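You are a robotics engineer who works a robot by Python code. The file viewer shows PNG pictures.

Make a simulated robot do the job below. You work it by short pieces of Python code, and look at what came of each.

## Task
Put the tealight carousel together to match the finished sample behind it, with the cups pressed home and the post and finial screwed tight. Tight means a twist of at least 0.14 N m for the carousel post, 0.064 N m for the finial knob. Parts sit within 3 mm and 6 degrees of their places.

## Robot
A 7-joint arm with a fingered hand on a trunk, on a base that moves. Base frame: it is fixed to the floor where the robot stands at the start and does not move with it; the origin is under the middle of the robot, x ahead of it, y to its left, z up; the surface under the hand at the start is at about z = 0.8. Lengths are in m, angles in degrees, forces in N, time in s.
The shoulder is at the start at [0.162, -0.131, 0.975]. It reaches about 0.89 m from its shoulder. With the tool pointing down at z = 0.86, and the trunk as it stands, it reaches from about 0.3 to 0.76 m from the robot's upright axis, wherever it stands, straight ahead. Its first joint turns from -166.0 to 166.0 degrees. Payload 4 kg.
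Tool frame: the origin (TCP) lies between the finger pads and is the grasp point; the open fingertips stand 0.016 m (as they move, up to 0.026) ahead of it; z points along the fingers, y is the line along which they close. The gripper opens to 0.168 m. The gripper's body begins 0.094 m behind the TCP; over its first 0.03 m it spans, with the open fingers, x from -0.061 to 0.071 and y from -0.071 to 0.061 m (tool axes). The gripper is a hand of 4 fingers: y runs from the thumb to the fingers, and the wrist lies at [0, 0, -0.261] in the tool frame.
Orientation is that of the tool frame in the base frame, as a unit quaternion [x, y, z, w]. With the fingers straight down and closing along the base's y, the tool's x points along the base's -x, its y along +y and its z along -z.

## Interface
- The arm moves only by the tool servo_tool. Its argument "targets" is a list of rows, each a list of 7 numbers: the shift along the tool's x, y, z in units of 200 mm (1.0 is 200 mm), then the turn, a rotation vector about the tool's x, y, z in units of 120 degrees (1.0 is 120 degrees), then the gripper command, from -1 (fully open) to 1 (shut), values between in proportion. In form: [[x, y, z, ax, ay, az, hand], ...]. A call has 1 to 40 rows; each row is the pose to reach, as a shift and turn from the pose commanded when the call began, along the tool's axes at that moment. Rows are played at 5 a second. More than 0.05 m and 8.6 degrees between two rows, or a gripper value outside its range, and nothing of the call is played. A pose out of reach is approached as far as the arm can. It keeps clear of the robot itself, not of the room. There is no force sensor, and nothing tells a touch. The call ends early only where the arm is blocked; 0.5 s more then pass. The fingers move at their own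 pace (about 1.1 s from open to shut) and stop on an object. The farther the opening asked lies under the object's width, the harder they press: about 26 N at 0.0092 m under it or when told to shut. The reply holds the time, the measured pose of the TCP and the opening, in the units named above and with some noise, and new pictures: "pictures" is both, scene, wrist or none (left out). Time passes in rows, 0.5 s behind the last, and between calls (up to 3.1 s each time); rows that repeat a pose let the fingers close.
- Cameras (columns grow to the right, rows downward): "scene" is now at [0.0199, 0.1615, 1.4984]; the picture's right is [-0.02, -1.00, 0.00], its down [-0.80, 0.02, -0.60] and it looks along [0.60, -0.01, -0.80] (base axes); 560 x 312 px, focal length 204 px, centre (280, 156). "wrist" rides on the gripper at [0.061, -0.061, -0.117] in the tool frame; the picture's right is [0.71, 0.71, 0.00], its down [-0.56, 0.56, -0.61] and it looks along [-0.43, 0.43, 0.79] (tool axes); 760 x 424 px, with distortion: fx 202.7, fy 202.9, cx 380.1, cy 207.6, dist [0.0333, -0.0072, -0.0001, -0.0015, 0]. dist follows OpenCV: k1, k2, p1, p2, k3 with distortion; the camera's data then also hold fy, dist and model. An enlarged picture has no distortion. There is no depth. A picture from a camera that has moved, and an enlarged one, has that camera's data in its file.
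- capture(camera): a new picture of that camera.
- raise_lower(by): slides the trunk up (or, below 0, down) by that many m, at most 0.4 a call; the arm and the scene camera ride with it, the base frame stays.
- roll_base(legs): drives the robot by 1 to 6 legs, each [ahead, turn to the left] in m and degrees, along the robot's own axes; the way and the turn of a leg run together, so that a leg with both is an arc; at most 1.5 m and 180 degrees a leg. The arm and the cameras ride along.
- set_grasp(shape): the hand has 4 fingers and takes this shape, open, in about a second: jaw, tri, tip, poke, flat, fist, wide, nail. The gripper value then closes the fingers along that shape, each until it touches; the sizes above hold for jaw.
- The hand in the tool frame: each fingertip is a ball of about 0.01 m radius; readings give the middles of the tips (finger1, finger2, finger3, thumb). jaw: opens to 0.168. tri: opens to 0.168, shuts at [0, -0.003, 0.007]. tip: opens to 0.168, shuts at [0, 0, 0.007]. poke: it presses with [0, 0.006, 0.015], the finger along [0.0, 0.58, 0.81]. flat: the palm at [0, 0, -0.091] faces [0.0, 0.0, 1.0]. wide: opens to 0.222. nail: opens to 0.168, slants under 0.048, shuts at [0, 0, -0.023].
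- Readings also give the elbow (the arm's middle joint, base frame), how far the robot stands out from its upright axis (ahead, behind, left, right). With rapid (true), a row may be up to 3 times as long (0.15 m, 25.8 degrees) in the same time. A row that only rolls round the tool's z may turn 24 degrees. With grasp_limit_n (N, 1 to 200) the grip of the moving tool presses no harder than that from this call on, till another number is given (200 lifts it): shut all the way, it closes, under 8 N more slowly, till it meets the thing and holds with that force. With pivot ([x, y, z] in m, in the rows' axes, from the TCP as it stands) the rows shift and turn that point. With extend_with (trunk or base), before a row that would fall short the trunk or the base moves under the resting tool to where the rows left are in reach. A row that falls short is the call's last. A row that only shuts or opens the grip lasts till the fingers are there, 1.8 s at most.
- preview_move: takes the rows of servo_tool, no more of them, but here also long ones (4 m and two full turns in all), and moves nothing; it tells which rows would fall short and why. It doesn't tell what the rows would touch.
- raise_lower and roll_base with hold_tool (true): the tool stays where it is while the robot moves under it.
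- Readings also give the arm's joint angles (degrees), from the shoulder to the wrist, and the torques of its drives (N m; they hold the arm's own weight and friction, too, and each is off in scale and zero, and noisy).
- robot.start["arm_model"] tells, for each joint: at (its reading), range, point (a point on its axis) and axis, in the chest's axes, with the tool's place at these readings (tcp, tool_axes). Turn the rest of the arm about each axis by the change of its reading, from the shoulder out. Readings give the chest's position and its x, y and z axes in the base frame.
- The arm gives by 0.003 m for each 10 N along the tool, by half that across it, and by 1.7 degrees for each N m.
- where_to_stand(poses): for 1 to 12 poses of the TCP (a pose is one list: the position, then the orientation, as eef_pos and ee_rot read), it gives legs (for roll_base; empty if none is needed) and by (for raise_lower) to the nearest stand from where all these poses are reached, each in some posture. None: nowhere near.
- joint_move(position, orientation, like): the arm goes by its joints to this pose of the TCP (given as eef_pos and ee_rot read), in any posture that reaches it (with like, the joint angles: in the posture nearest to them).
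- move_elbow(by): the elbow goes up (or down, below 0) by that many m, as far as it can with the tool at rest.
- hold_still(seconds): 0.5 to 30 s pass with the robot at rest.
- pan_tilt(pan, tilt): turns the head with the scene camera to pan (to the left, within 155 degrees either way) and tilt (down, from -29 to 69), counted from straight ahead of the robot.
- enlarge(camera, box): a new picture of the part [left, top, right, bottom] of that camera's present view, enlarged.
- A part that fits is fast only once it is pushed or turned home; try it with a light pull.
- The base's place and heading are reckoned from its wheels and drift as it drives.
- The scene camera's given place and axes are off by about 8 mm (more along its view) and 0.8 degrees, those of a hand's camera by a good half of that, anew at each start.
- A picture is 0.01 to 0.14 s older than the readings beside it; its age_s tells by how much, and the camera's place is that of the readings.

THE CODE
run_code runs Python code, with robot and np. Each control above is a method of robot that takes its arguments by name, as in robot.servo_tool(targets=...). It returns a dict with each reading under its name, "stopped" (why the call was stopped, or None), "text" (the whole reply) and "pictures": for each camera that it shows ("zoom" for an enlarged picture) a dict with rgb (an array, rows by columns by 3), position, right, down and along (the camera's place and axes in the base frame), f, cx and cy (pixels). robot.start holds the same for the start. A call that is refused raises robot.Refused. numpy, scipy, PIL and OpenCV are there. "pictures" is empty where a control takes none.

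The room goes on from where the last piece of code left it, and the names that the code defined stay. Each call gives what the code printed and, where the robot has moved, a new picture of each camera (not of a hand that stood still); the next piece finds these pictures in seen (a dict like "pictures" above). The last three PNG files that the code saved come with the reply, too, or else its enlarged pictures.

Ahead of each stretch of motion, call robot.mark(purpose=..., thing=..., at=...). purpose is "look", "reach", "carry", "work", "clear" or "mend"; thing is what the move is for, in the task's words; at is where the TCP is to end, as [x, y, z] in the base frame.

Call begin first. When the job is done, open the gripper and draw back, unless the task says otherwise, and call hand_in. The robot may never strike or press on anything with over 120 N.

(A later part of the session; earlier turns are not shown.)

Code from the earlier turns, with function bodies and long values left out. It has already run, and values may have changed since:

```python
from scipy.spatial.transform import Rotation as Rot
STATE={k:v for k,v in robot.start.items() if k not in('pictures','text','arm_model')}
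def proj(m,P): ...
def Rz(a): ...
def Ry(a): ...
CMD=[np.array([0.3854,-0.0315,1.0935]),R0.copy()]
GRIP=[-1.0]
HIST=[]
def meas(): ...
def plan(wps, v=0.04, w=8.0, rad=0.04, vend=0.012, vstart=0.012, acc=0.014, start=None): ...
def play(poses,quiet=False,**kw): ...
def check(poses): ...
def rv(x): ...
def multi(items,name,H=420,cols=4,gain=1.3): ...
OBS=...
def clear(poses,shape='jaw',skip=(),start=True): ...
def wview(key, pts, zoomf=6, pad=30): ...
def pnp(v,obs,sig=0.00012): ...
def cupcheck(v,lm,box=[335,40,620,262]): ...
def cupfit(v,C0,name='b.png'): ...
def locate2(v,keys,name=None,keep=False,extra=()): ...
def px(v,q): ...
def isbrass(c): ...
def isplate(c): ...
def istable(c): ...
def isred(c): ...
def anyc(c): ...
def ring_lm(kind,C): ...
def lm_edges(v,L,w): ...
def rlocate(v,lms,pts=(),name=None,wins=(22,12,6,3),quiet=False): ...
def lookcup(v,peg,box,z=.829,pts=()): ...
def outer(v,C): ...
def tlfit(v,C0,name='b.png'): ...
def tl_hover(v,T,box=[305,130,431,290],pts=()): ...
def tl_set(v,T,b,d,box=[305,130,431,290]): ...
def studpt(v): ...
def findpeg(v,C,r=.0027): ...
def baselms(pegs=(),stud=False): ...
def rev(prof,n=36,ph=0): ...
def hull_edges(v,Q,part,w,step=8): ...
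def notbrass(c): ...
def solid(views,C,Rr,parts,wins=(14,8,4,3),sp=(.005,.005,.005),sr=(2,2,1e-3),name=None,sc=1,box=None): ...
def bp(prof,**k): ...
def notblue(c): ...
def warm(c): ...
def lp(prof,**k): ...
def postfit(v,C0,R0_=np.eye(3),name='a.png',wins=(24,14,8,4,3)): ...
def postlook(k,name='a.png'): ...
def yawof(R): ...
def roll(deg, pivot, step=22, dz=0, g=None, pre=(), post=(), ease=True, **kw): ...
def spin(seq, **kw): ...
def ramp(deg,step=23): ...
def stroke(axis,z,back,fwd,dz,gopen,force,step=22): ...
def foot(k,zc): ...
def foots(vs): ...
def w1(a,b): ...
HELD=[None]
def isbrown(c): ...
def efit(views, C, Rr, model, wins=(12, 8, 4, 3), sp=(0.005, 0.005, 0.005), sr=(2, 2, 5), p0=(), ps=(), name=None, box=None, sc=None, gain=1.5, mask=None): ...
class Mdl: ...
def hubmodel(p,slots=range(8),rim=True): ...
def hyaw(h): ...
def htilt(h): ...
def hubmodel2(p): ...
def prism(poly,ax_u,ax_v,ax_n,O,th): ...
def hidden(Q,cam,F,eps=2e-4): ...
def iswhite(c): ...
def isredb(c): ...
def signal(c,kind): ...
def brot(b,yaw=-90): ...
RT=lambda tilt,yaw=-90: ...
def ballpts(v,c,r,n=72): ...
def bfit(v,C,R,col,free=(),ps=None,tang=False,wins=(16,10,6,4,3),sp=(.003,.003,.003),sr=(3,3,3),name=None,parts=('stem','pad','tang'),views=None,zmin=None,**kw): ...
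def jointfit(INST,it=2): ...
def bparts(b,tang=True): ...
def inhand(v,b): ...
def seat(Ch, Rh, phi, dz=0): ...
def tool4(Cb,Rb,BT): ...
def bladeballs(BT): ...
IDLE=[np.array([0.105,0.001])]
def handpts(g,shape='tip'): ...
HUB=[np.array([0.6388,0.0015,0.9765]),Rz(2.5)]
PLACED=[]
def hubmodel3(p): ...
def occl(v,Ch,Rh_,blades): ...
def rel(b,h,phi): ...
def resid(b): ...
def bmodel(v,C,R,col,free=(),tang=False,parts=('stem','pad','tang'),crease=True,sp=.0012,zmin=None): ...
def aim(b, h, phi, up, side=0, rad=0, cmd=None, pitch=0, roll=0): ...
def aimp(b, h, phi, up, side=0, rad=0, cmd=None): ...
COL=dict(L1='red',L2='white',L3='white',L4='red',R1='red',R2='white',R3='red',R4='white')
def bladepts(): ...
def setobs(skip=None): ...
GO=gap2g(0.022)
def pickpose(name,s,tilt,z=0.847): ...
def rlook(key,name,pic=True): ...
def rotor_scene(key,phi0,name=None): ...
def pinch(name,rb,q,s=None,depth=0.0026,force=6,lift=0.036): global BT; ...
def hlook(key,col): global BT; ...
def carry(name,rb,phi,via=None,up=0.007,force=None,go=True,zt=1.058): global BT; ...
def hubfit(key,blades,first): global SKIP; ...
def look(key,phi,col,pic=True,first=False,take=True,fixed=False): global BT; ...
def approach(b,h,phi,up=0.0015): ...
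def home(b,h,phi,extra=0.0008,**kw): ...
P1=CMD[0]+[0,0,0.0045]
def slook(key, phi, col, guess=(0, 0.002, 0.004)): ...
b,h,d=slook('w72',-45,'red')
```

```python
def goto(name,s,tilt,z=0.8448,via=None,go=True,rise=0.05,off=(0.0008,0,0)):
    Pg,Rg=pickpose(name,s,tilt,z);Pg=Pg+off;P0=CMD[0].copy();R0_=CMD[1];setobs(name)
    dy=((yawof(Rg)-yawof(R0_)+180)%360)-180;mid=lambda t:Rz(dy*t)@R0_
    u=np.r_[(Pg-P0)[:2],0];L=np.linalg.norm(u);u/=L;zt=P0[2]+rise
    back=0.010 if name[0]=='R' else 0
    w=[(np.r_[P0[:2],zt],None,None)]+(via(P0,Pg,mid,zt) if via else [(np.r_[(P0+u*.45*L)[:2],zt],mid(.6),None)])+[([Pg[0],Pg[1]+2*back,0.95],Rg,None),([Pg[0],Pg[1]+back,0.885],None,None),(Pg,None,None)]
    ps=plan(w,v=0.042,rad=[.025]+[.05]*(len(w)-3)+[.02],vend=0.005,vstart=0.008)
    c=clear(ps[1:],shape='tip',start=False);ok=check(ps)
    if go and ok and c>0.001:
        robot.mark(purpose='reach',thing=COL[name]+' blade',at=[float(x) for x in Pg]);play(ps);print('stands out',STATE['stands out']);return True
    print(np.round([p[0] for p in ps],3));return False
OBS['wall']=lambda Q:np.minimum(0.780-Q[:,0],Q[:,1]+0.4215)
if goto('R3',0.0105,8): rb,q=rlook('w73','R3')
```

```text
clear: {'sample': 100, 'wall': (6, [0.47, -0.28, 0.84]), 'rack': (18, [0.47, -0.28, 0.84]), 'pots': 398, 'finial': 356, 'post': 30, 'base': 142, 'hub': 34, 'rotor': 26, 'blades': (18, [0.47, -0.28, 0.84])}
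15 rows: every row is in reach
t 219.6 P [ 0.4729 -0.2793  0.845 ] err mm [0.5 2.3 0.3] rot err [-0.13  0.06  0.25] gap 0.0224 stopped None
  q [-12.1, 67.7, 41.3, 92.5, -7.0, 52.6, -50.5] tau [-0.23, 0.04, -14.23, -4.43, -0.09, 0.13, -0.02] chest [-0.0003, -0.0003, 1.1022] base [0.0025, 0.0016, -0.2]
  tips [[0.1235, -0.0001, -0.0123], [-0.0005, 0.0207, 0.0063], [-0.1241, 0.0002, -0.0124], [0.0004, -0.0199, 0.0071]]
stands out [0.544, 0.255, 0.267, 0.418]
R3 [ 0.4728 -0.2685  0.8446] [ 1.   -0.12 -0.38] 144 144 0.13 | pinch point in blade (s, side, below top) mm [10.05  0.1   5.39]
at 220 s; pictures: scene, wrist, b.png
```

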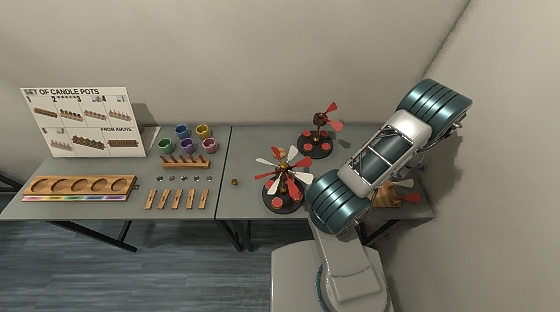

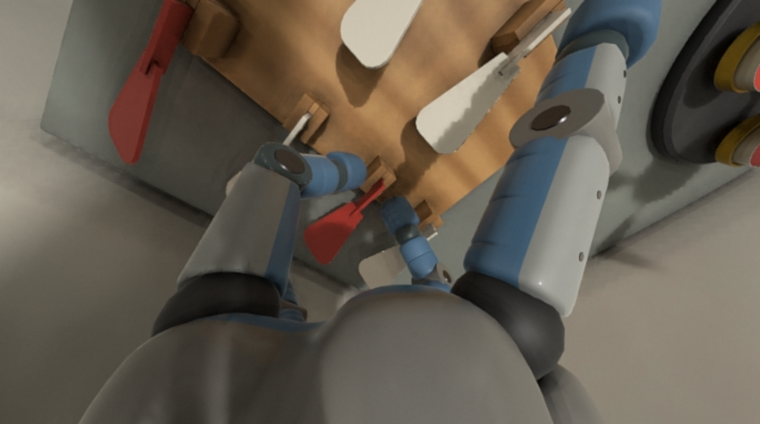

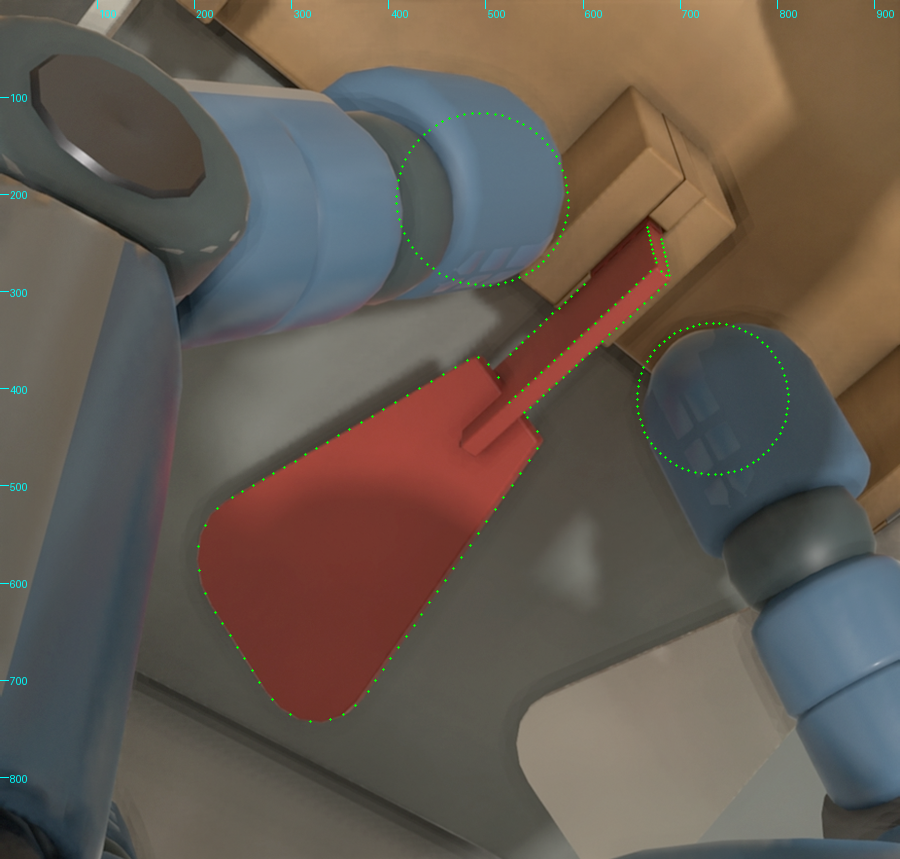

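```python
def pinch(key,name):
    play([(CMD[0],CMD[1],1.0)],grasp_limit_n=10)
    rb,q=rlook(key,name);tp=np.array(STATE['fingertips'])
    ok=STATE['finger_gap']>0.002 and tp[1,1]-tp[3,1]>0.0155 and -q[2]>0.003
    print('held' if ok else 'NOT SURE');return rb,q,ok
rb,q,ok=pinch('w74','R3')
via=lambda P0,Ph,mid:[(np.array([P0[0]+.01,P0[1]+.04,0.97]),mid(.15),None),(np.array([0.535,-0.13,1.045]),mid(.5),None),(np.array([0.59,-0.02,1.056]),mid(.85),None)]
carry('R3',rb,135,via=via,force=6,go=False,zt=1.052)
```

```text
t 220.7 P [ 0.4717 -0.2807  0.8478] err mm [-0.7  0.9  3.1] rot err [-0.3   0.06  0.25] gap 0.0079 stopped None
  q [-12.2, 67.8, 41.1, 92.6, -7.0, 52.6, -50.6] tau [0.15, -0.38, -13.13, -4.34, -0.28, -0.1, -0.02] chest [-0.0007, -0.0001, 1.1023] base [0.0025, 0.0016, -0.2]
  tips [[0.1186, 0.0002, -0.0088], [-0.0002, 0.009, 0.004], [-0.1201, 0.0, -0.0088], [-0.0007, -0.0087, 0.0052]]
R3 [ 0.4726 -0.2705  0.8454] [ 0.23 -0.84 -0.57] 106 98 0.25 | pinch point in blade (s, side, below top) mm [ 9.4  -0.86  3.51]
held
clear: {'sample': 61, 'wall': 34, 'rack': 60, 'pots': 361, 'finial': 310, 'post': (9, [0.62, 0.02, 1.03]), 'base': 141, 'hub': (3, [0.62, 0.02, 1.02]), 'rotor': (17, [0.62, 0.02, 1.02]), 'blades': 40}
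23 rows: every row is in reach
[[ 0.472 -0.282  0.852]
 [ 0.472 -0.282  0.871]
 [ 0.473 -0.278  0.898]
 [ 0.477 -0.263  0.927]
 [ 0.483 -0.245  0.957]
 [ 0.49  -0.227  0.976]
 [ 0.497 -0.211  0.991]
 [ 0.506 -0.192  1.003]
 [ 0.515 -0.173  1.016]
 [ 0.524 -0.154  1.028]
 [ 0.533 -0.134  1.037]
 [ 0.542 -0.116  1.044]
 [ 0.551 -0.098  1.048]
 [ 0.56  -0.079  1.05 ]
 [ 0.57  -0.061  1.052]
 [ 0.578 -0.044  1.053]
 [ 0.586 -0.03   1.054]
 [ 0.599 -0.01   1.054]
 [ 0.609  0.001  1.053]
 [ 0.615  0.01   1.05 ]
 [ 0.621  0.019  1.039]
 [ 0.622  0.021  1.027]
 [ 0.622  0.021  1.021]]
at 221 s; pictures: scene, wrist, b.png
```

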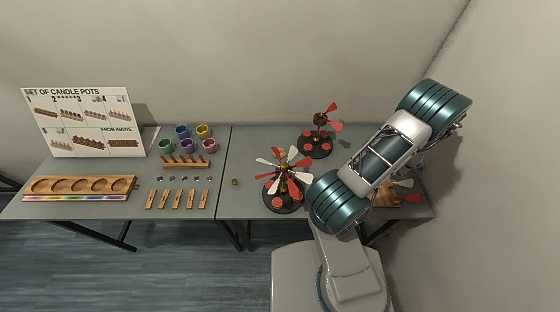

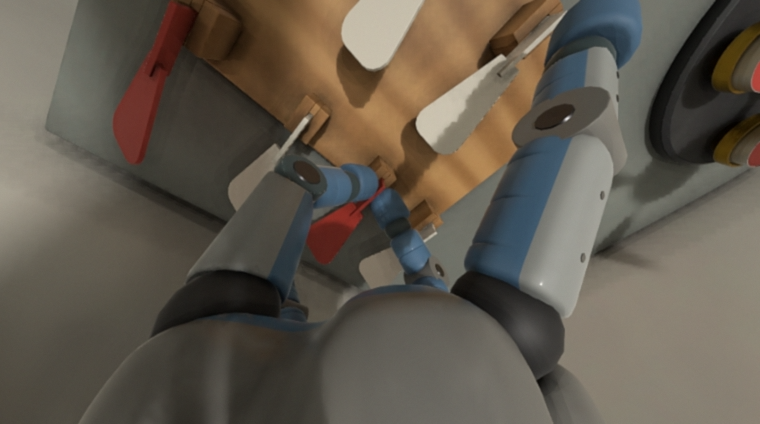

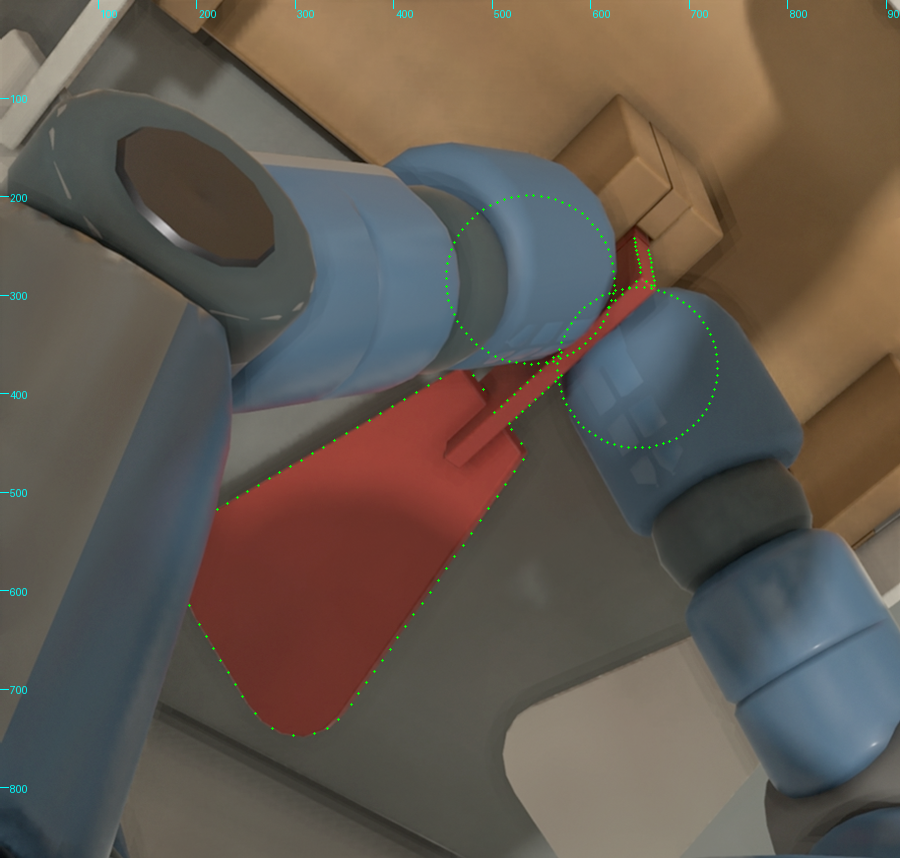

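```python
if carry('R3',rb,135,via=via,force=7,zt=1.052): b,h=look('w75',135,'red',first=True)
```

```text
clear: {'sample': 61, 'wall': 34, 'rack': 60, 'pots': 361, 'finial': 310, 'post': (9, [0.62, 0.02, 1.03]), 'base': 141, 'hub': (3, [0.62, 0.02, 1.02]), 'rotor': (17, [0.62, 0.02, 1.02]), 'blades': 40}
23 rows: every row is in reach
t 225.8 P [0.6214 0.0216 1.0205] err mm [-0.3  1.1 -0.3] rot err [ 0.09 -0.13  0.16] gap 0.0066 stopped None
  q [-44.4, 53.0, 23.5, 83.7, 8.6, 65.8, 118.0] tau [0.25, 0.47, -13.1, -6.03, -0.03, -0.27, -0.02] chest [0.0007, 0.0005, 1.1028] base [0.0025, 0.0016, -0.2]
  tips [[0.0969, 0.0003, 0.0043], [-0.0002, 0.009, 0.004], [-0.0985, 0.0002, 0.0053], [-0.0007, -0.0087, 0.0052]]
w75 hub [0.6386 0.0027 0.9755] yaw -0.55 [0.1  0.02] (214, 205, 0.2) | blade in tool [10.63  0.1   1.24] (108, 106, 0.19)
   tang tip - slot mouth (radial, sideways, up) mm [-1.15  0.02  9.99]  roll,pitch,yaw [1.72 2.41 0.55]
at 226 s; pictures: scene, wrist, a.png
```

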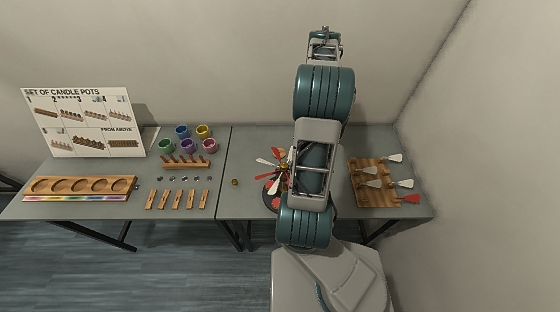

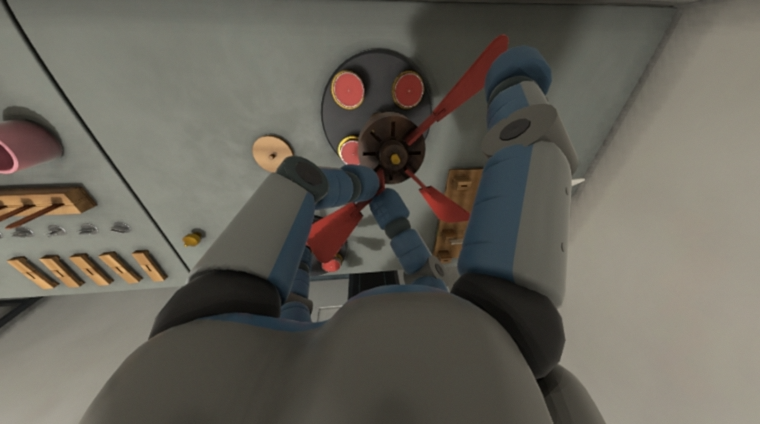

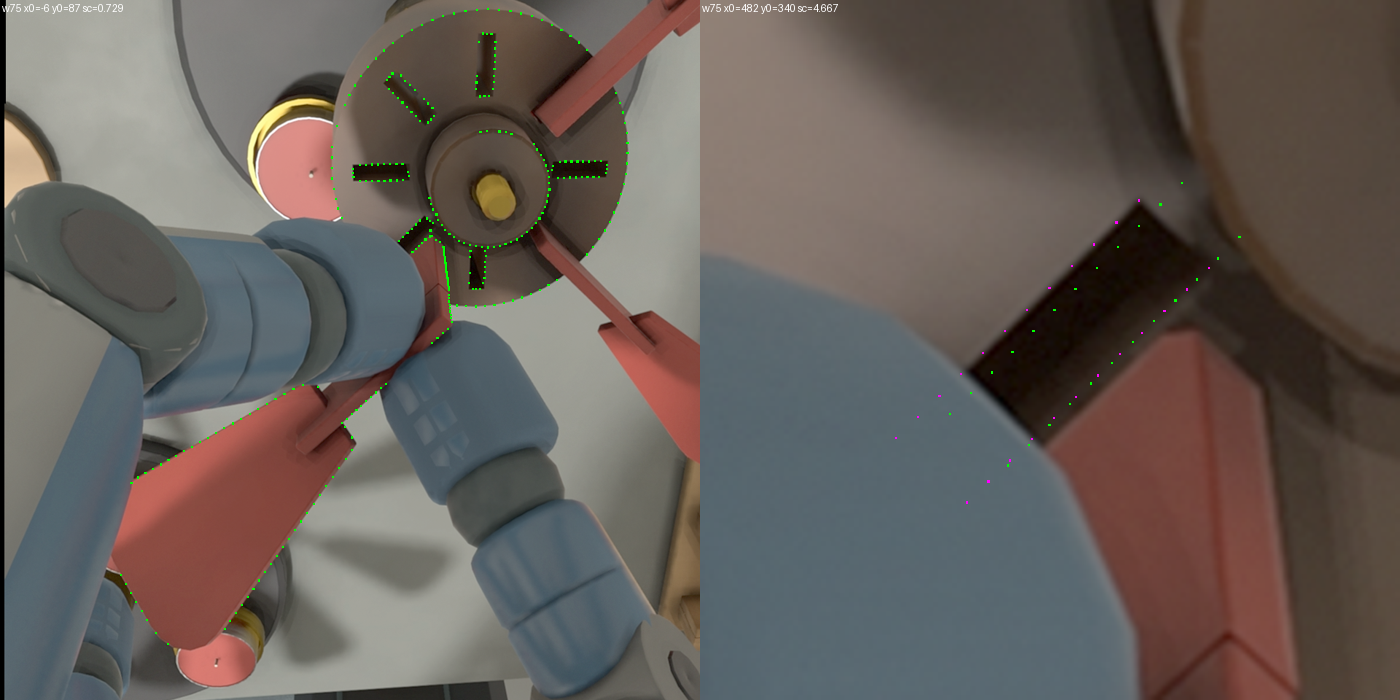

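```python
def approach(b,h,phi,up=0.0021,pitch=0.8):
    Pn,Rn=aim(b,h,phi,up,side=0.0,pitch=pitch);d=Pn-CMD[0];P0=CMD[0].copy();w=Rot.from_matrix(CMD[1].T@Rn).as_rotvec();R0_=CMD[1]
    play([(P0+d*[t,t,tz],R0_@rv(w*t),1.0) for t,tz in((.45,.25),(.9,.55),(1,.82),(1,1))])
approach(b,h,135,pitch=1.0)
b,h=look('w76',135,'red')
```

```text
t 226.9 P [0.6202 0.0197 1.0129] err mm [-0.6 -0.4 -0.2] rot err [-0.05  0.23  0.09] gap 0.0066 stopped None
  q [-43.9, 54.7, 23.7, 84.8, 3.0, 65.0, 121.6] tau [0.53, 0.02, -12.86, -6.17, -0.1, -0.18, 0.0] chest [0.0008, 0.0004, 1.1028] base [0.0025, 0.0016, -0.2]
  tips [[0.0969, 0.0003, 0.0043], [-0.0002, 0.009, 0.004], [-0.0985, 0.0002, 0.0053], [-0.0007, -0.0087, 0.0052]]
w76 hub [0.6378 0.0018 0.9757] yaw -0.61 [0.02 0.02] (217, 205, 0.2) | blade in tool [10.52  0.27  1.52] (112, 107, 0.18)
   tang tip - slot mouth (radial, sideways, up) mm [-0.47  0.41  1.69]  roll,pitch,yaw [ 0.32  0.72 -0.05]
at 227 s; pictures: scene, wrist, a.png
```

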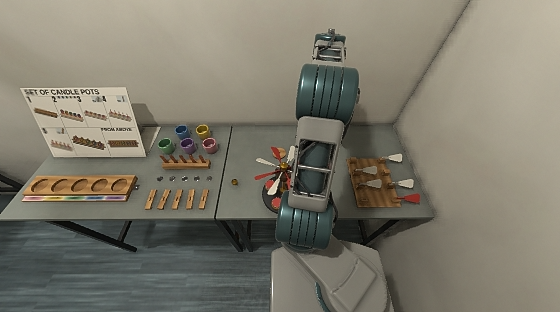

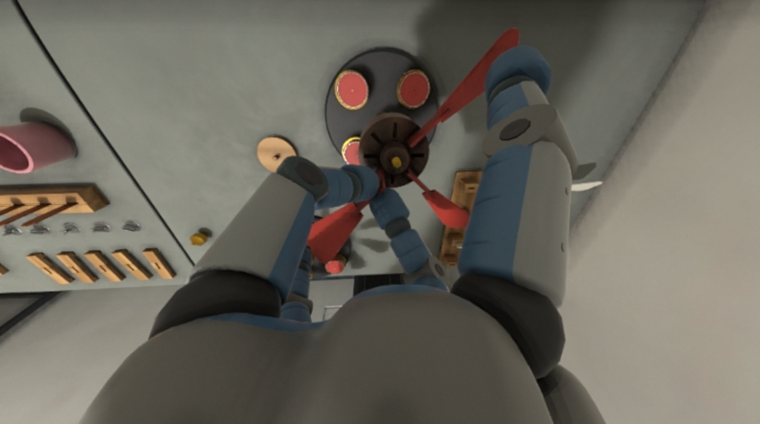

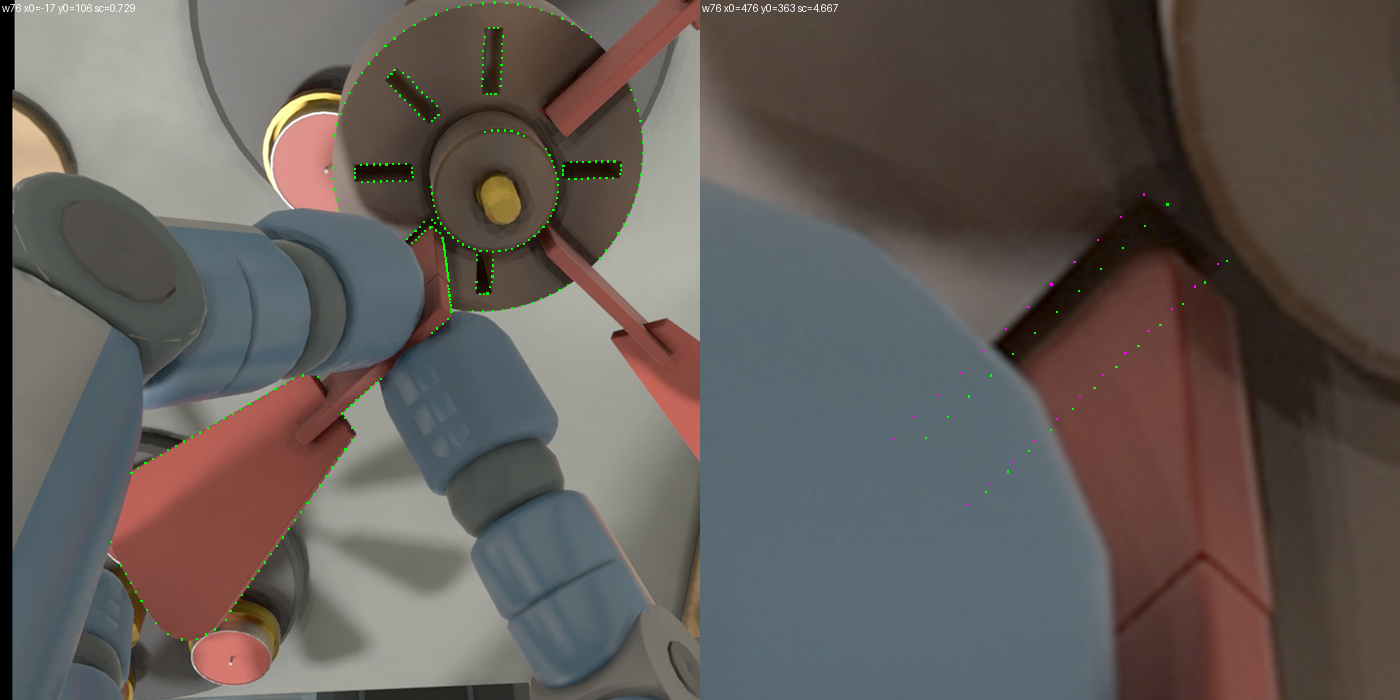

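```python
def enter(b,h,phi,gain=0.7,to=-0.002,side=None):
    d,a=rel(b,h,phi);Cs,Rs=seat(h['C'],h['R'],phi);P0=CMD[0].copy();s_=-gain*d[1] if side is None else side
    ups=[max(d[2]-.0005,.0007),.0003,-.0008,to]
    play([(P0+Rs@np.array([-gain*d[0],s_,u-d[2]]),CMD[1],1.0) for u in ups])
enter(b,h,135,gain=0.65)
b,h=look('w77',135,'red')
```

```text
t 228.1 P [0.6199 0.0223 1.009 ] err mm [-0.9  1.8 -0.4] rot err [-0.05  0.23  0.09] gap 0.0057 stopped None
  q [-44.1, 54.9, 23.9, 85.3, 3.0, 64.3, 121.7] tau [0.72, 0.12, -12.86, -6.06, -0.05, -0.21, -0.02] chest [0.0008, 0.0004, 1.1028] base [0.0025, 0.0016, -0.2]
  tips [[0.0969, 0.0003, 0.0043], [0.0006, 0.0088, 0.0055], [-0.0985, 0.0002, 0.0053], [-0.0007, -0.0087, 0.0052]]
w77 hub [0.6379 0.0036 0.9758] yaw -0.62 [-0.02  0.05] (207, 195, 0.24) | blade in tool [10.59  0.26  1.54] (100, 97, 0.21)
   tang tip - slot mouth (radial, sideways, up) mm [ 0.02 -0.51 -2.3 ]  roll,pitch,yaw [-0.83  1.21  0.11]
at 228 s; pictures: scene, wrist, a.png
```

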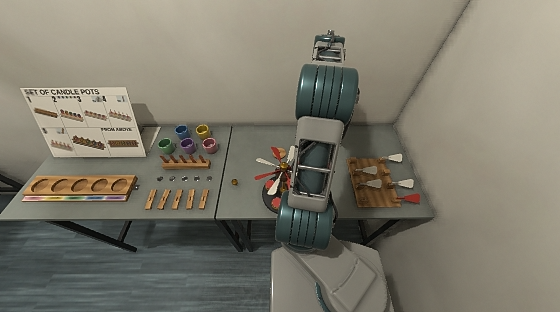

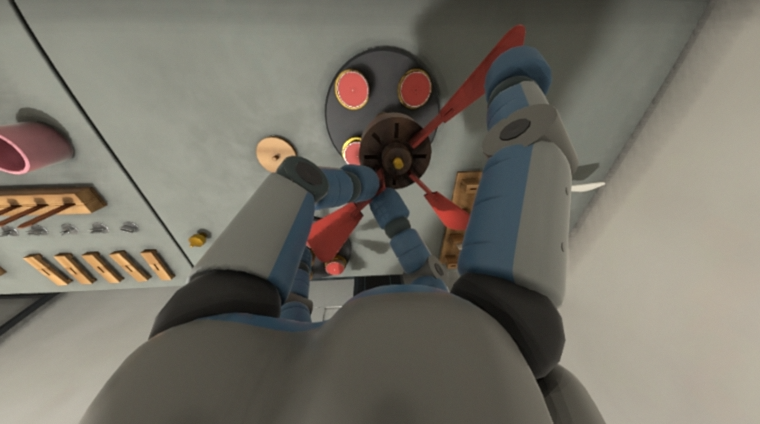

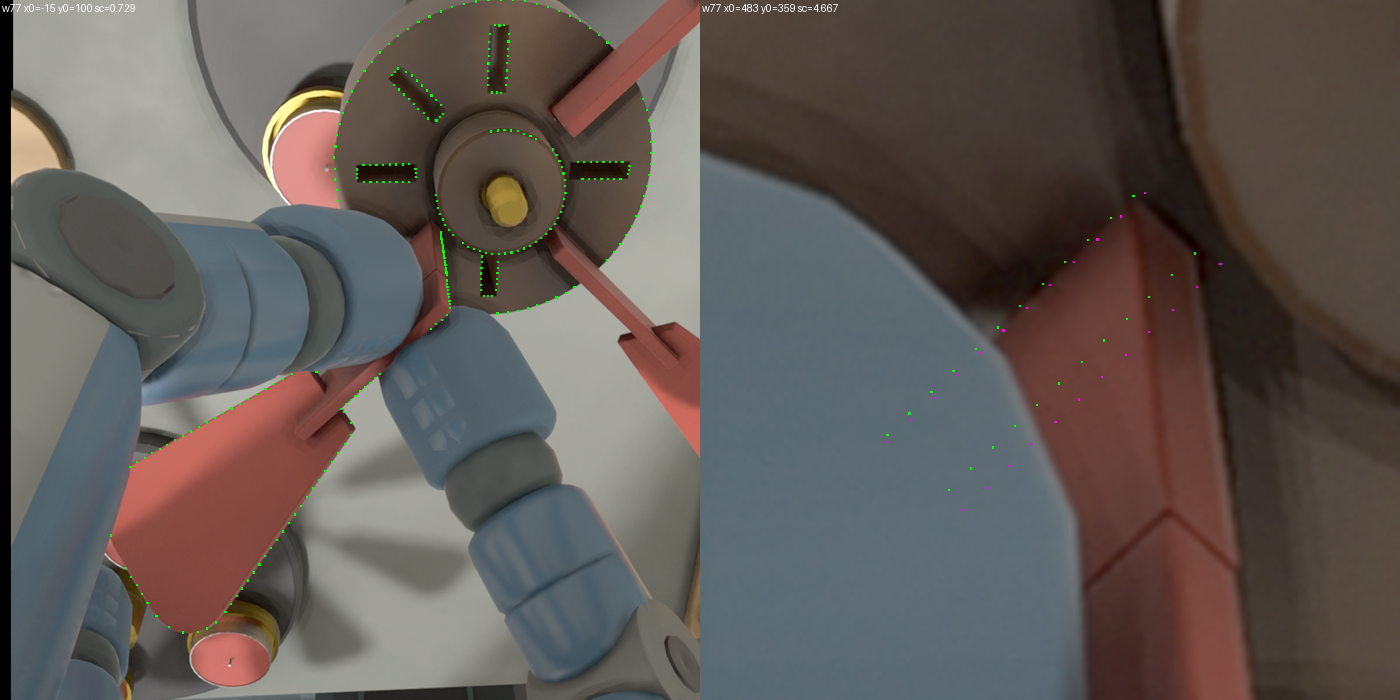

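```python
def finish(key,b,h,phi,col,depth=0.017,gopen=None):
    d,a=rel(b,h,phi);Cs,Rs=seat(h['C'],h['R'],phi);P1=CMD[0]+Rs@[0,0,-depth-d[2]]
    ps=plan([(P1,None,None)],v=0.007,vstart=0.005,vend=0.003)
    tp=np.array(STATE['fingertips']);IDLE[0]=np.array([tp[0,0],tp[0,2]]);H_=HELD[0];HELD[0]=None;setobs()
    P,R=meas();Q=P+(P1-CMD[0])+tp@R.T;print('tip-to-rotor mm (centre distance minus 10.5)',np.round(1000*(OBS['rotor'](Q)-.0105),1))
    play(ps);HELD[0]=None
    if STATE['eef_pos'][2]-CMD[0][2]>0.003: print('resisted');HELD[0]=H_;return None
    robot.mark(purpose='clear',thing=col+' blade',at=[float(x) for x in P1])
    play([(P1,CMD[1],GO if gopen is None else gopen)])
    return slook(key,phi,col,guess=(0,0.003,0.006))
res=finish('w78',b,h,135,'red')
```

```text
tip-to-rotor mm (centre distance minus 10.5) [  0.7  13.7 112.4  23.6]
t 228.9 P [0.6212 0.0203 0.9946] err mm [ 0.4 -0.2 -0.1] rot err [0.06 0.19 0.09] gap 0.0058 stopped None
  q [-44.4, 55.4, 24.9, 86.8, 2.7, 61.9, 121.9] tau [-0.08, 0.19, -13.15, -5.83, -0.08, -0.27, 0.0] chest [0.0007, 0.0004, 1.1028] base [0.0025, 0.0016, -0.2]
  tips [[0.0969, 0.0003, 0.0043], [0.0006, 0.0088, 0.0055], [-0.0985, 0.0002, 0.0053], [-0.0007, -0.0087, 0.0052]]
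t 230.2 P [0.6212 0.0206 0.995 ] err mm [0.4 0.1 0.3] rot err [-0.05  0.23  0.09] gap 0.0217 stopped None
  q [-44.4, 55.4, 24.8, 86.8, 2.7, 61.9, 121.9] tau [0.46, 0.02, -13.12, -6.15, 0.0, -0.21, -0.03] chest [0.0006, 0.0004, 1.1028] base [0.0025, 0.0016, -0.2]
  tips [[0.1235, 0.001, -0.0115], [-0.0002, 0.0196, 0.007], [-0.1229, 0.0002, -0.0114], [0.0004, -0.0202, 0.0074]]
w78 hub [0.6392 0.002  0.976 ] yaw -0.66 [ 0.02 -0.25] (212, 198, 0.31) blade off seat mm [0.56 0.12 6.56] [-1.12  2.06  0.11] (136, 125, 0.34)
at 230 s; pictures: scene, wrist, a.png
```

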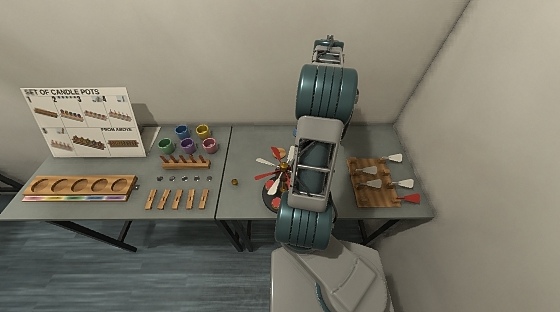

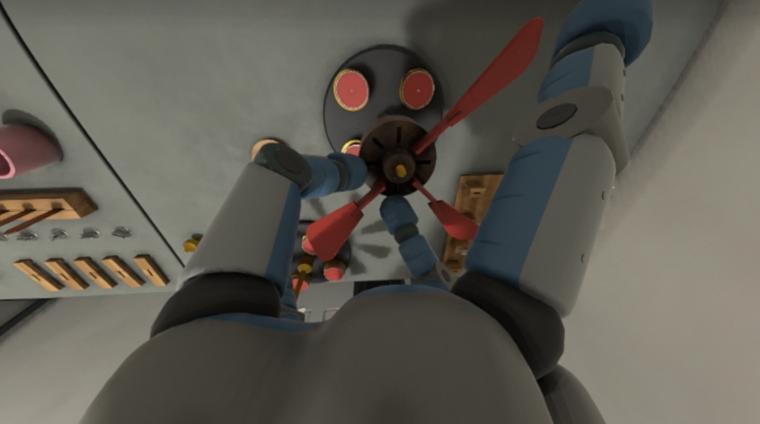

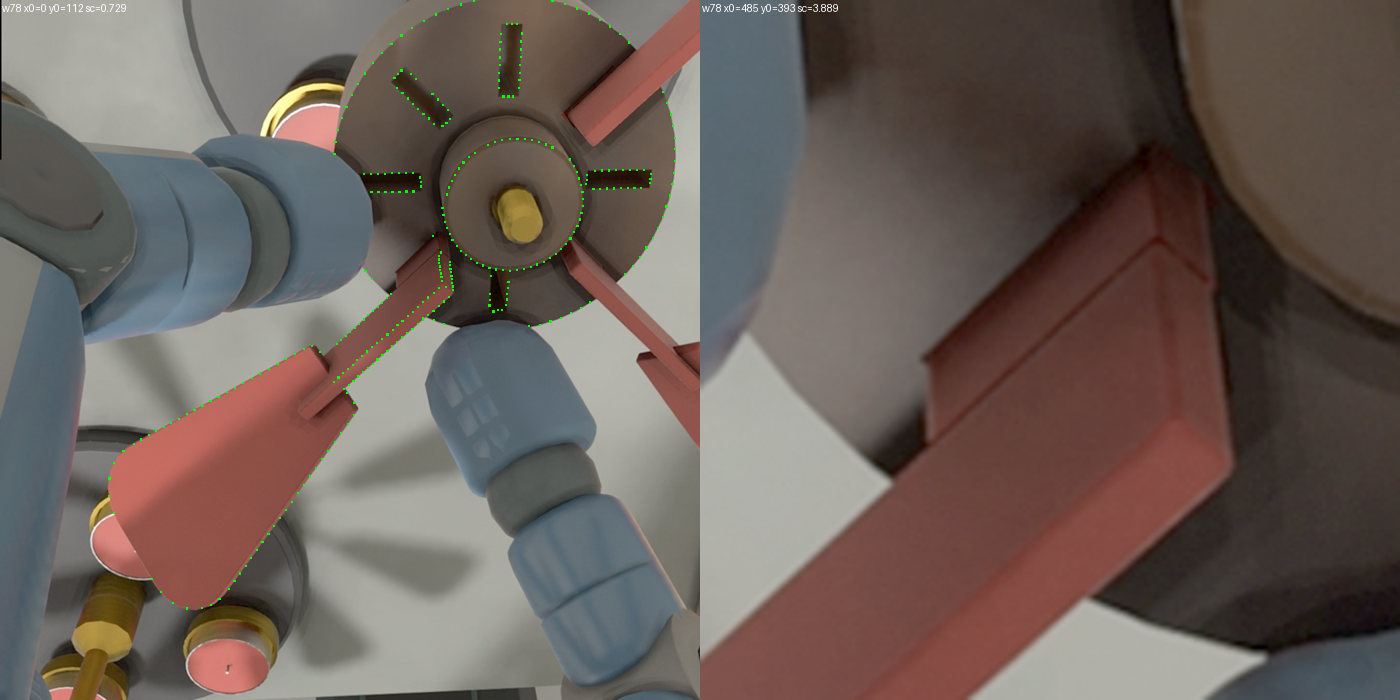

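```python
b,h,d=res
robot.mark(purpose='work',thing='red blade',at=[float(CMD[0][0]),float(CMD[0][1]),1.0])
P,R=meas();q=b['R'].T@(P+R@[0,0,.006]-b['C']);print(q*1000)
sh=b['R']@[0.0125-q[0],-q[1],0];sh[2]=0
Pa=CMD[0]+sh;Rc=CMD[1]
zz=lambda z:np.r_[Pa[:2],z]
play([(CMD[0]+[0,0,.008],Rc,GO),(zz(1.011),Rc,GO),(zz(1.0115),Rc,1.0),(zz(1.0115),Rc,1.0),(zz(1.007),Rc,1.0),(zz(1.003),Rc,1.0),(zz(1.0005),Rc,1.0)],grasp_limit_n=10)
b,h,d=slook('w79',135,'red',guess=(0,0.003))
```

```text
[10.3273 -0.4708 -5.0515]
t 233.1 P [0.6189 0.0218 1.001 ] err mm [-0.   0.1  0.5] rot err [-0.05  0.23  0.09] gap 0.0001 stopped None
  q [-44.2, 55.0, 24.1, 86.6, 2.8, 62.8, 122.0] tau [0.3, -0.01, -12.39, -5.43, -0.04, -0.06, -0.02] chest [0.0006, 0.0004, 1.1028] base [0.0025, 0.0016, -0.2]
  tips [[0.1067, 0.0004, 0.001], [0.0004, 0.0064, 0.0058], [-0.1058, -0.0003, 0.0013], [-0.0001, -0.0053, 0.0062]]
w79 hub [0.6378 0.0024 0.9752] yaw -0.67 [-0.34 -0.28] (210, 201, 0.22) blade off seat mm [ 0.22 -0.39  0.07] [ 0.52 -0.21  0.44] (49, 48, 0.37)
at 233 s; pictures: scene, wrist, a.png
```

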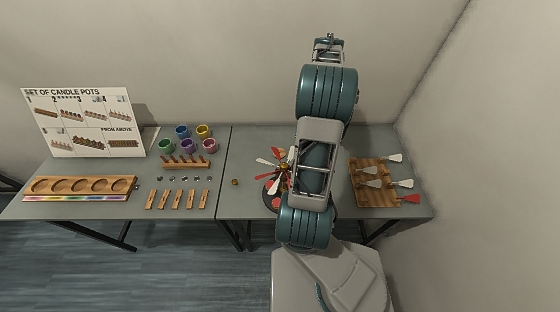

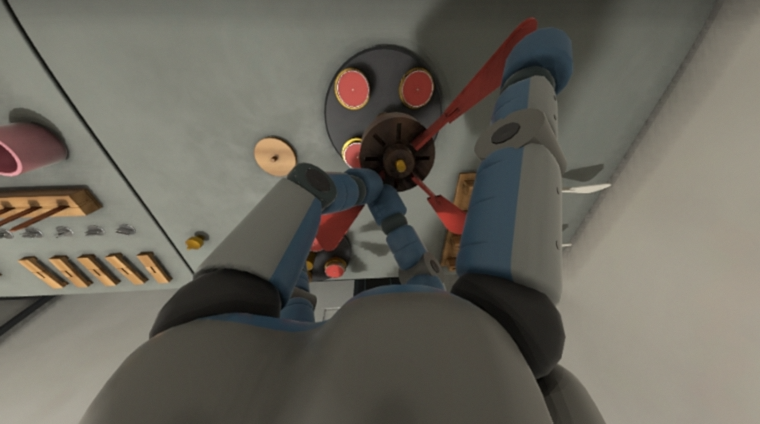

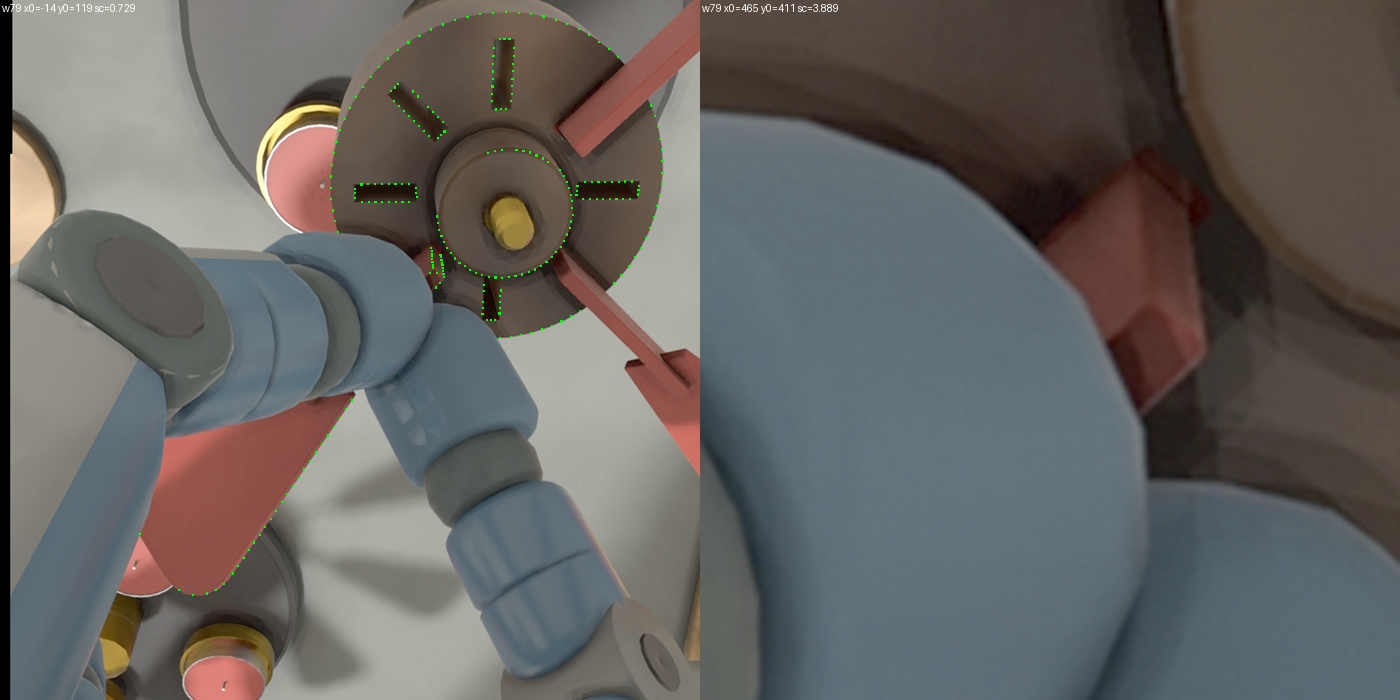

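```python
PLACED.append((3,'red'));HELD[0]=None
def goto(name,s,tilt,z=0.8448,via=None,go=True,zt=1.042,off=(0.0008,0,0)):
    Pg,Rg=pickpose(name,s,tilt,z);Pg=Pg+off;P0=CMD[0].copy();R0_=CMD[1];setobs(name);G0=GRIP[0]
    dy=((yawof(Rg)-yawof(R0_)+180)%360)-180;mid=lambda t:Rz(dy*t)@R0_
    u=np.r_[(Pg-P0)[:2],0];L=np.linalg.norm(u);u/=L
    back=0.010 if name[0]=='R' else 0
    w=[(np.r_[P0[:2],zt],None,None)]+(via(P0,Pg,mid,zt) if via else [(np.r_[(P0+u*.45*L)[:2],zt],mid(.6),None)])+[([Pg[0],Pg[1]+2*back,0.95],Rg,None),([Pg[0],Pg[1]+back,0.885],None,None),(Pg,None,None)]
    ps=plan(w,v=0.042,rad=[.02]+[.05]*(len(w)-3)+[.02],vend=0.005,vstart=0.008)
    ps=[(p,R_,G0 if i==0 else GO) for i,(p,R_,g) in enumerate(ps)]
    c=clear(ps[1:],shape='tip',start=False);ok=check(ps)
    if go and ok and c>0.001:
        robot.mark(purpose='reach',thing=COL[name]+' blade',at=[float(x) for x in Pg]);play(ps);print('stands out',STATE['stands out']);return True
    print(np.round([p[0] for p in ps],3));return False
via=lambda P0,Pg,mid,zt:[(np.array([0.545,-0.05,zt+.003]),mid(.35),None),(np.array([0.44,-0.17,1.02]),mid(.72),None)]
if goto('R1',0.0108,8,via=via,off=(0.0003,0,0)): rb,q=rlook('w80','R1')
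```

```text
clear: {'sample': 46, 'wall': (6, [0.35, -0.28, 0.84]), 'rack': (18, [0.35, -0.28, 0.84]), 'pots': 367, 'finial': 315, 'post': 31, 'base': 178, 'hub': 37, 'rotor': 35, 'blades': (19, [0.35, -0.28, 0.84])}
24 rows: every row is in reach
t 238.3 P [ 0.3477 -0.2817  0.8429] err mm [-0.4  0.2 -1.8] rot err [-0.05 -0.01  0.08] gap 0.0217 stopped None
  q [-14.4, 85.7, 33.1, 107.9, -3.8, 46.5, -68.7] tau [0.12, 0.26, -12.8, -3.89, -0.02, 0.14, -0.02] chest [-0.0, -0.0003, 1.1014] base [0.0025, 0.0016, -0.2]
  tips [[0.124, -0.0003, -0.0131], [0.0003, 0.0216, 0.0068], [-0.1244, 0.0, -0.0131], [0.0005, -0.0197, 0.0065]]
stands out [0.419, 0.255, 0.267, 0.42]
R1 [ 0.3482 -0.2691  0.8439] [ 1.18  0.1  -0.28] 135 132 0.19 | pinch point in blade (s, side, below top) mm [11.89 -0.43  6.74]
at 238 s; pictures: scene, wrist, b.png
```

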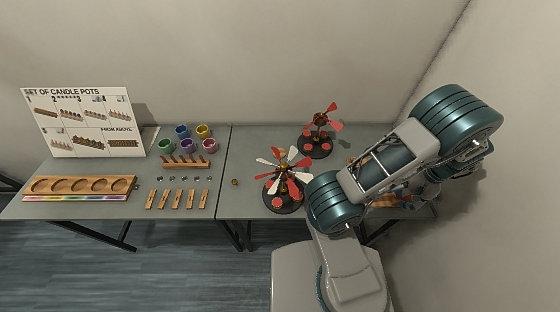

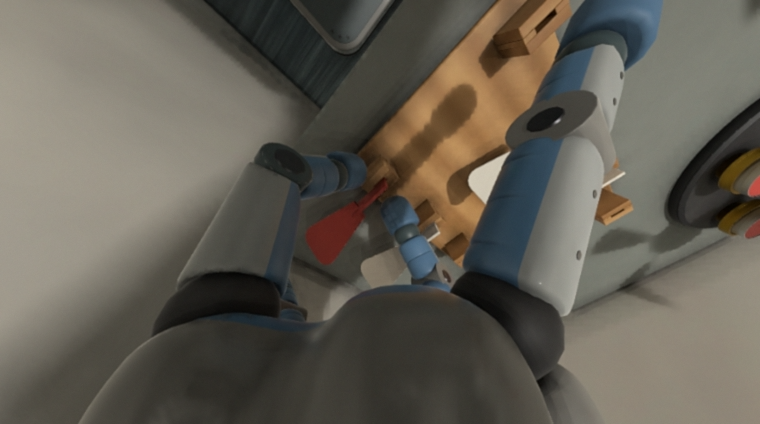

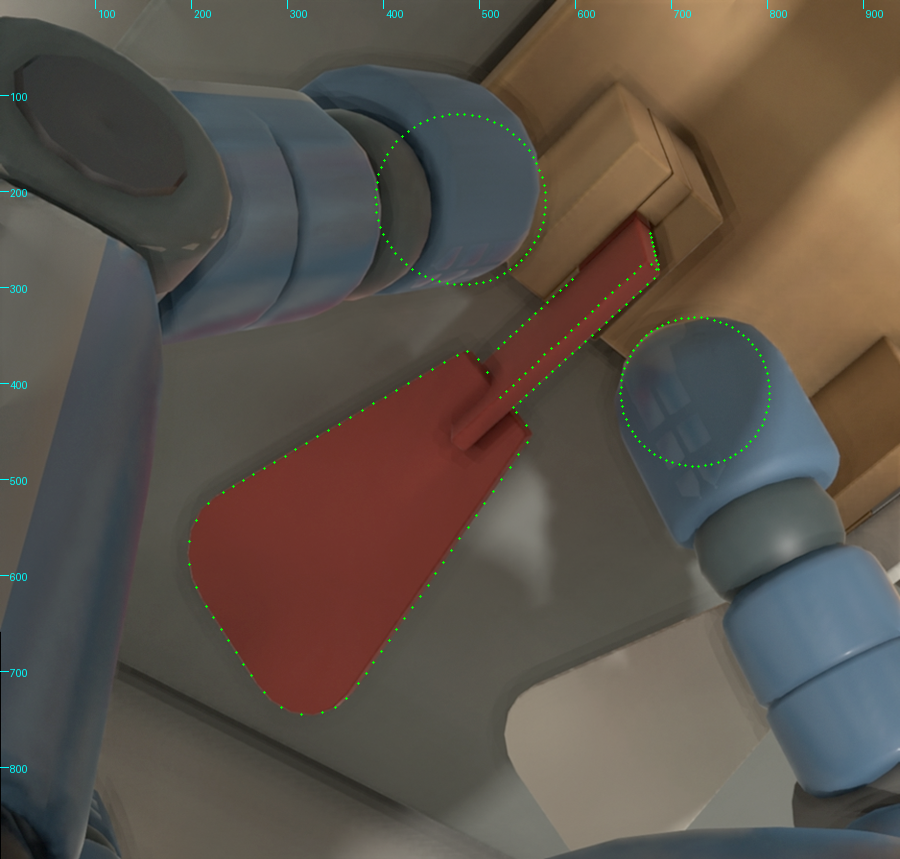

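```python
def pinch(key,name,adj=None):
    rows=[]
    if adj is not None: P1=CMD[0]+np.array(adj)/1000;rows=[(P1,CMD[1],GRIP[0])]*2
    else: P1=CMD[0]
    play(rows+[(P1,CMD[1],1.0)],grasp_limit_n=10)
    rb,q=rlook(key,name);tp=np.array(STATE['fingertips'])
    ok=STATE['finger_gap']>0.002 and tp[1,1]-tp[3,1]>0.0155 and -q[2]>0.003
    print('held' if ok else 'NOT SURE');return rb,q,ok
rb,q,ok=pinch('w81','R1',adj=[0.2,0.4,1.0])
HUB[0]=np.array([0.6388,0.0022,0.9757]);HUB[1]=Rz(-0.66)
via=lambda P0,Ph,mid:[(np.array([P0[0]+.04,P0[1]+.04,0.97]),mid(.15),None),(np.array([0.49,-0.14,1.045]),mid(.5),None),(np.array([0.60,-0.03,1.056]),mid(.85),None)]
carry('R1',rb,45,via=via,go=False,zt=1.052)
```

```text
t 240.0 P [ 0.3481 -0.2823  0.8466] err mm [-0.2 -0.8  0.9] rot err [0.03 0.08 0.09] gap 0.0078 stopped None
  q [-14.5, 85.7, 32.7, 108.0, -3.7, 46.8, -68.6] tau [-0.11, -0.69, -11.68, -4.16, -0.5, -0.05, 0.01] chest [-0.0003, -0.0003, 1.1014] base [0.0025, 0.0016, -0.2]
  tips [[0.1167, 0.0001, -0.0056], [-0.0001, 0.0096, 0.0048], [-0.1151, -0.0003, -0.0062], [-0.0005, -0.0086, 0.0051]]
R1 [ 0.3489 -0.2707  0.8449] [ 0.67 -0.85 -0.39] 100 96 0.25 | pinch point in blade (s, side, below top) mm [10.81 -0.76  4.06]
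held
clear: {'sample': 149, 'wall': 43, 'rack': 59, 'pots': 367, 'finial': 390, 'post': (7, [0.66, 0.02, 1.03]), 'base': 140, 'hub': (2, [0.66, 0.02, 1.02]), 'rotor': (17, [0.66, 0.02, 1.02]), 'blades': 56}
23 rows: would fall short: row 18, 19, 20, 21 (row 18: the arm can't take that pose from this posture; short by 0.011 m and 2.0 degrees; another posture of the arm reaches the last pose; with extend_with the robot looks for a place from which the rows are in reach)
[[ 0.348 -0.282  0.853]
 [ 0.348 -0.282  0.872]
 [ 0.352 -0.278  0.899]
 [ 0.367 -0.263  0.928]
 [ 0.384 -0.246  0.957]
 [ 0.401 -0.229  0.977]
 [ 0.417 -0.213  0.991]
 [ 0.434 -0.196  1.004]
 [ 0.451 -0.179  1.016]
 [ 0.468 -0.162  1.028]
 [ 0.486 -0.144  1.038]
 [ 0.504 -0.126  1.045]
 [ 0.522 -0.108  1.048]
 [ 0.541 -0.089  1.05 ]
 [ 0.56  -0.07   1.052]
 [ 0.578 -0.052  1.054]
 [ 0.595 -0.036  1.055]
 [ 0.618 -0.015  1.054]
 [ 0.636  0.     1.053]
 [ 0.648  0.011  1.049]
 [ 0.656  0.018  1.037]
 [ 0.657  0.02   1.025]
 [ 0.657  0.02   1.02 ]]
at 240 s; pictures: scene, wrist, b.png
```

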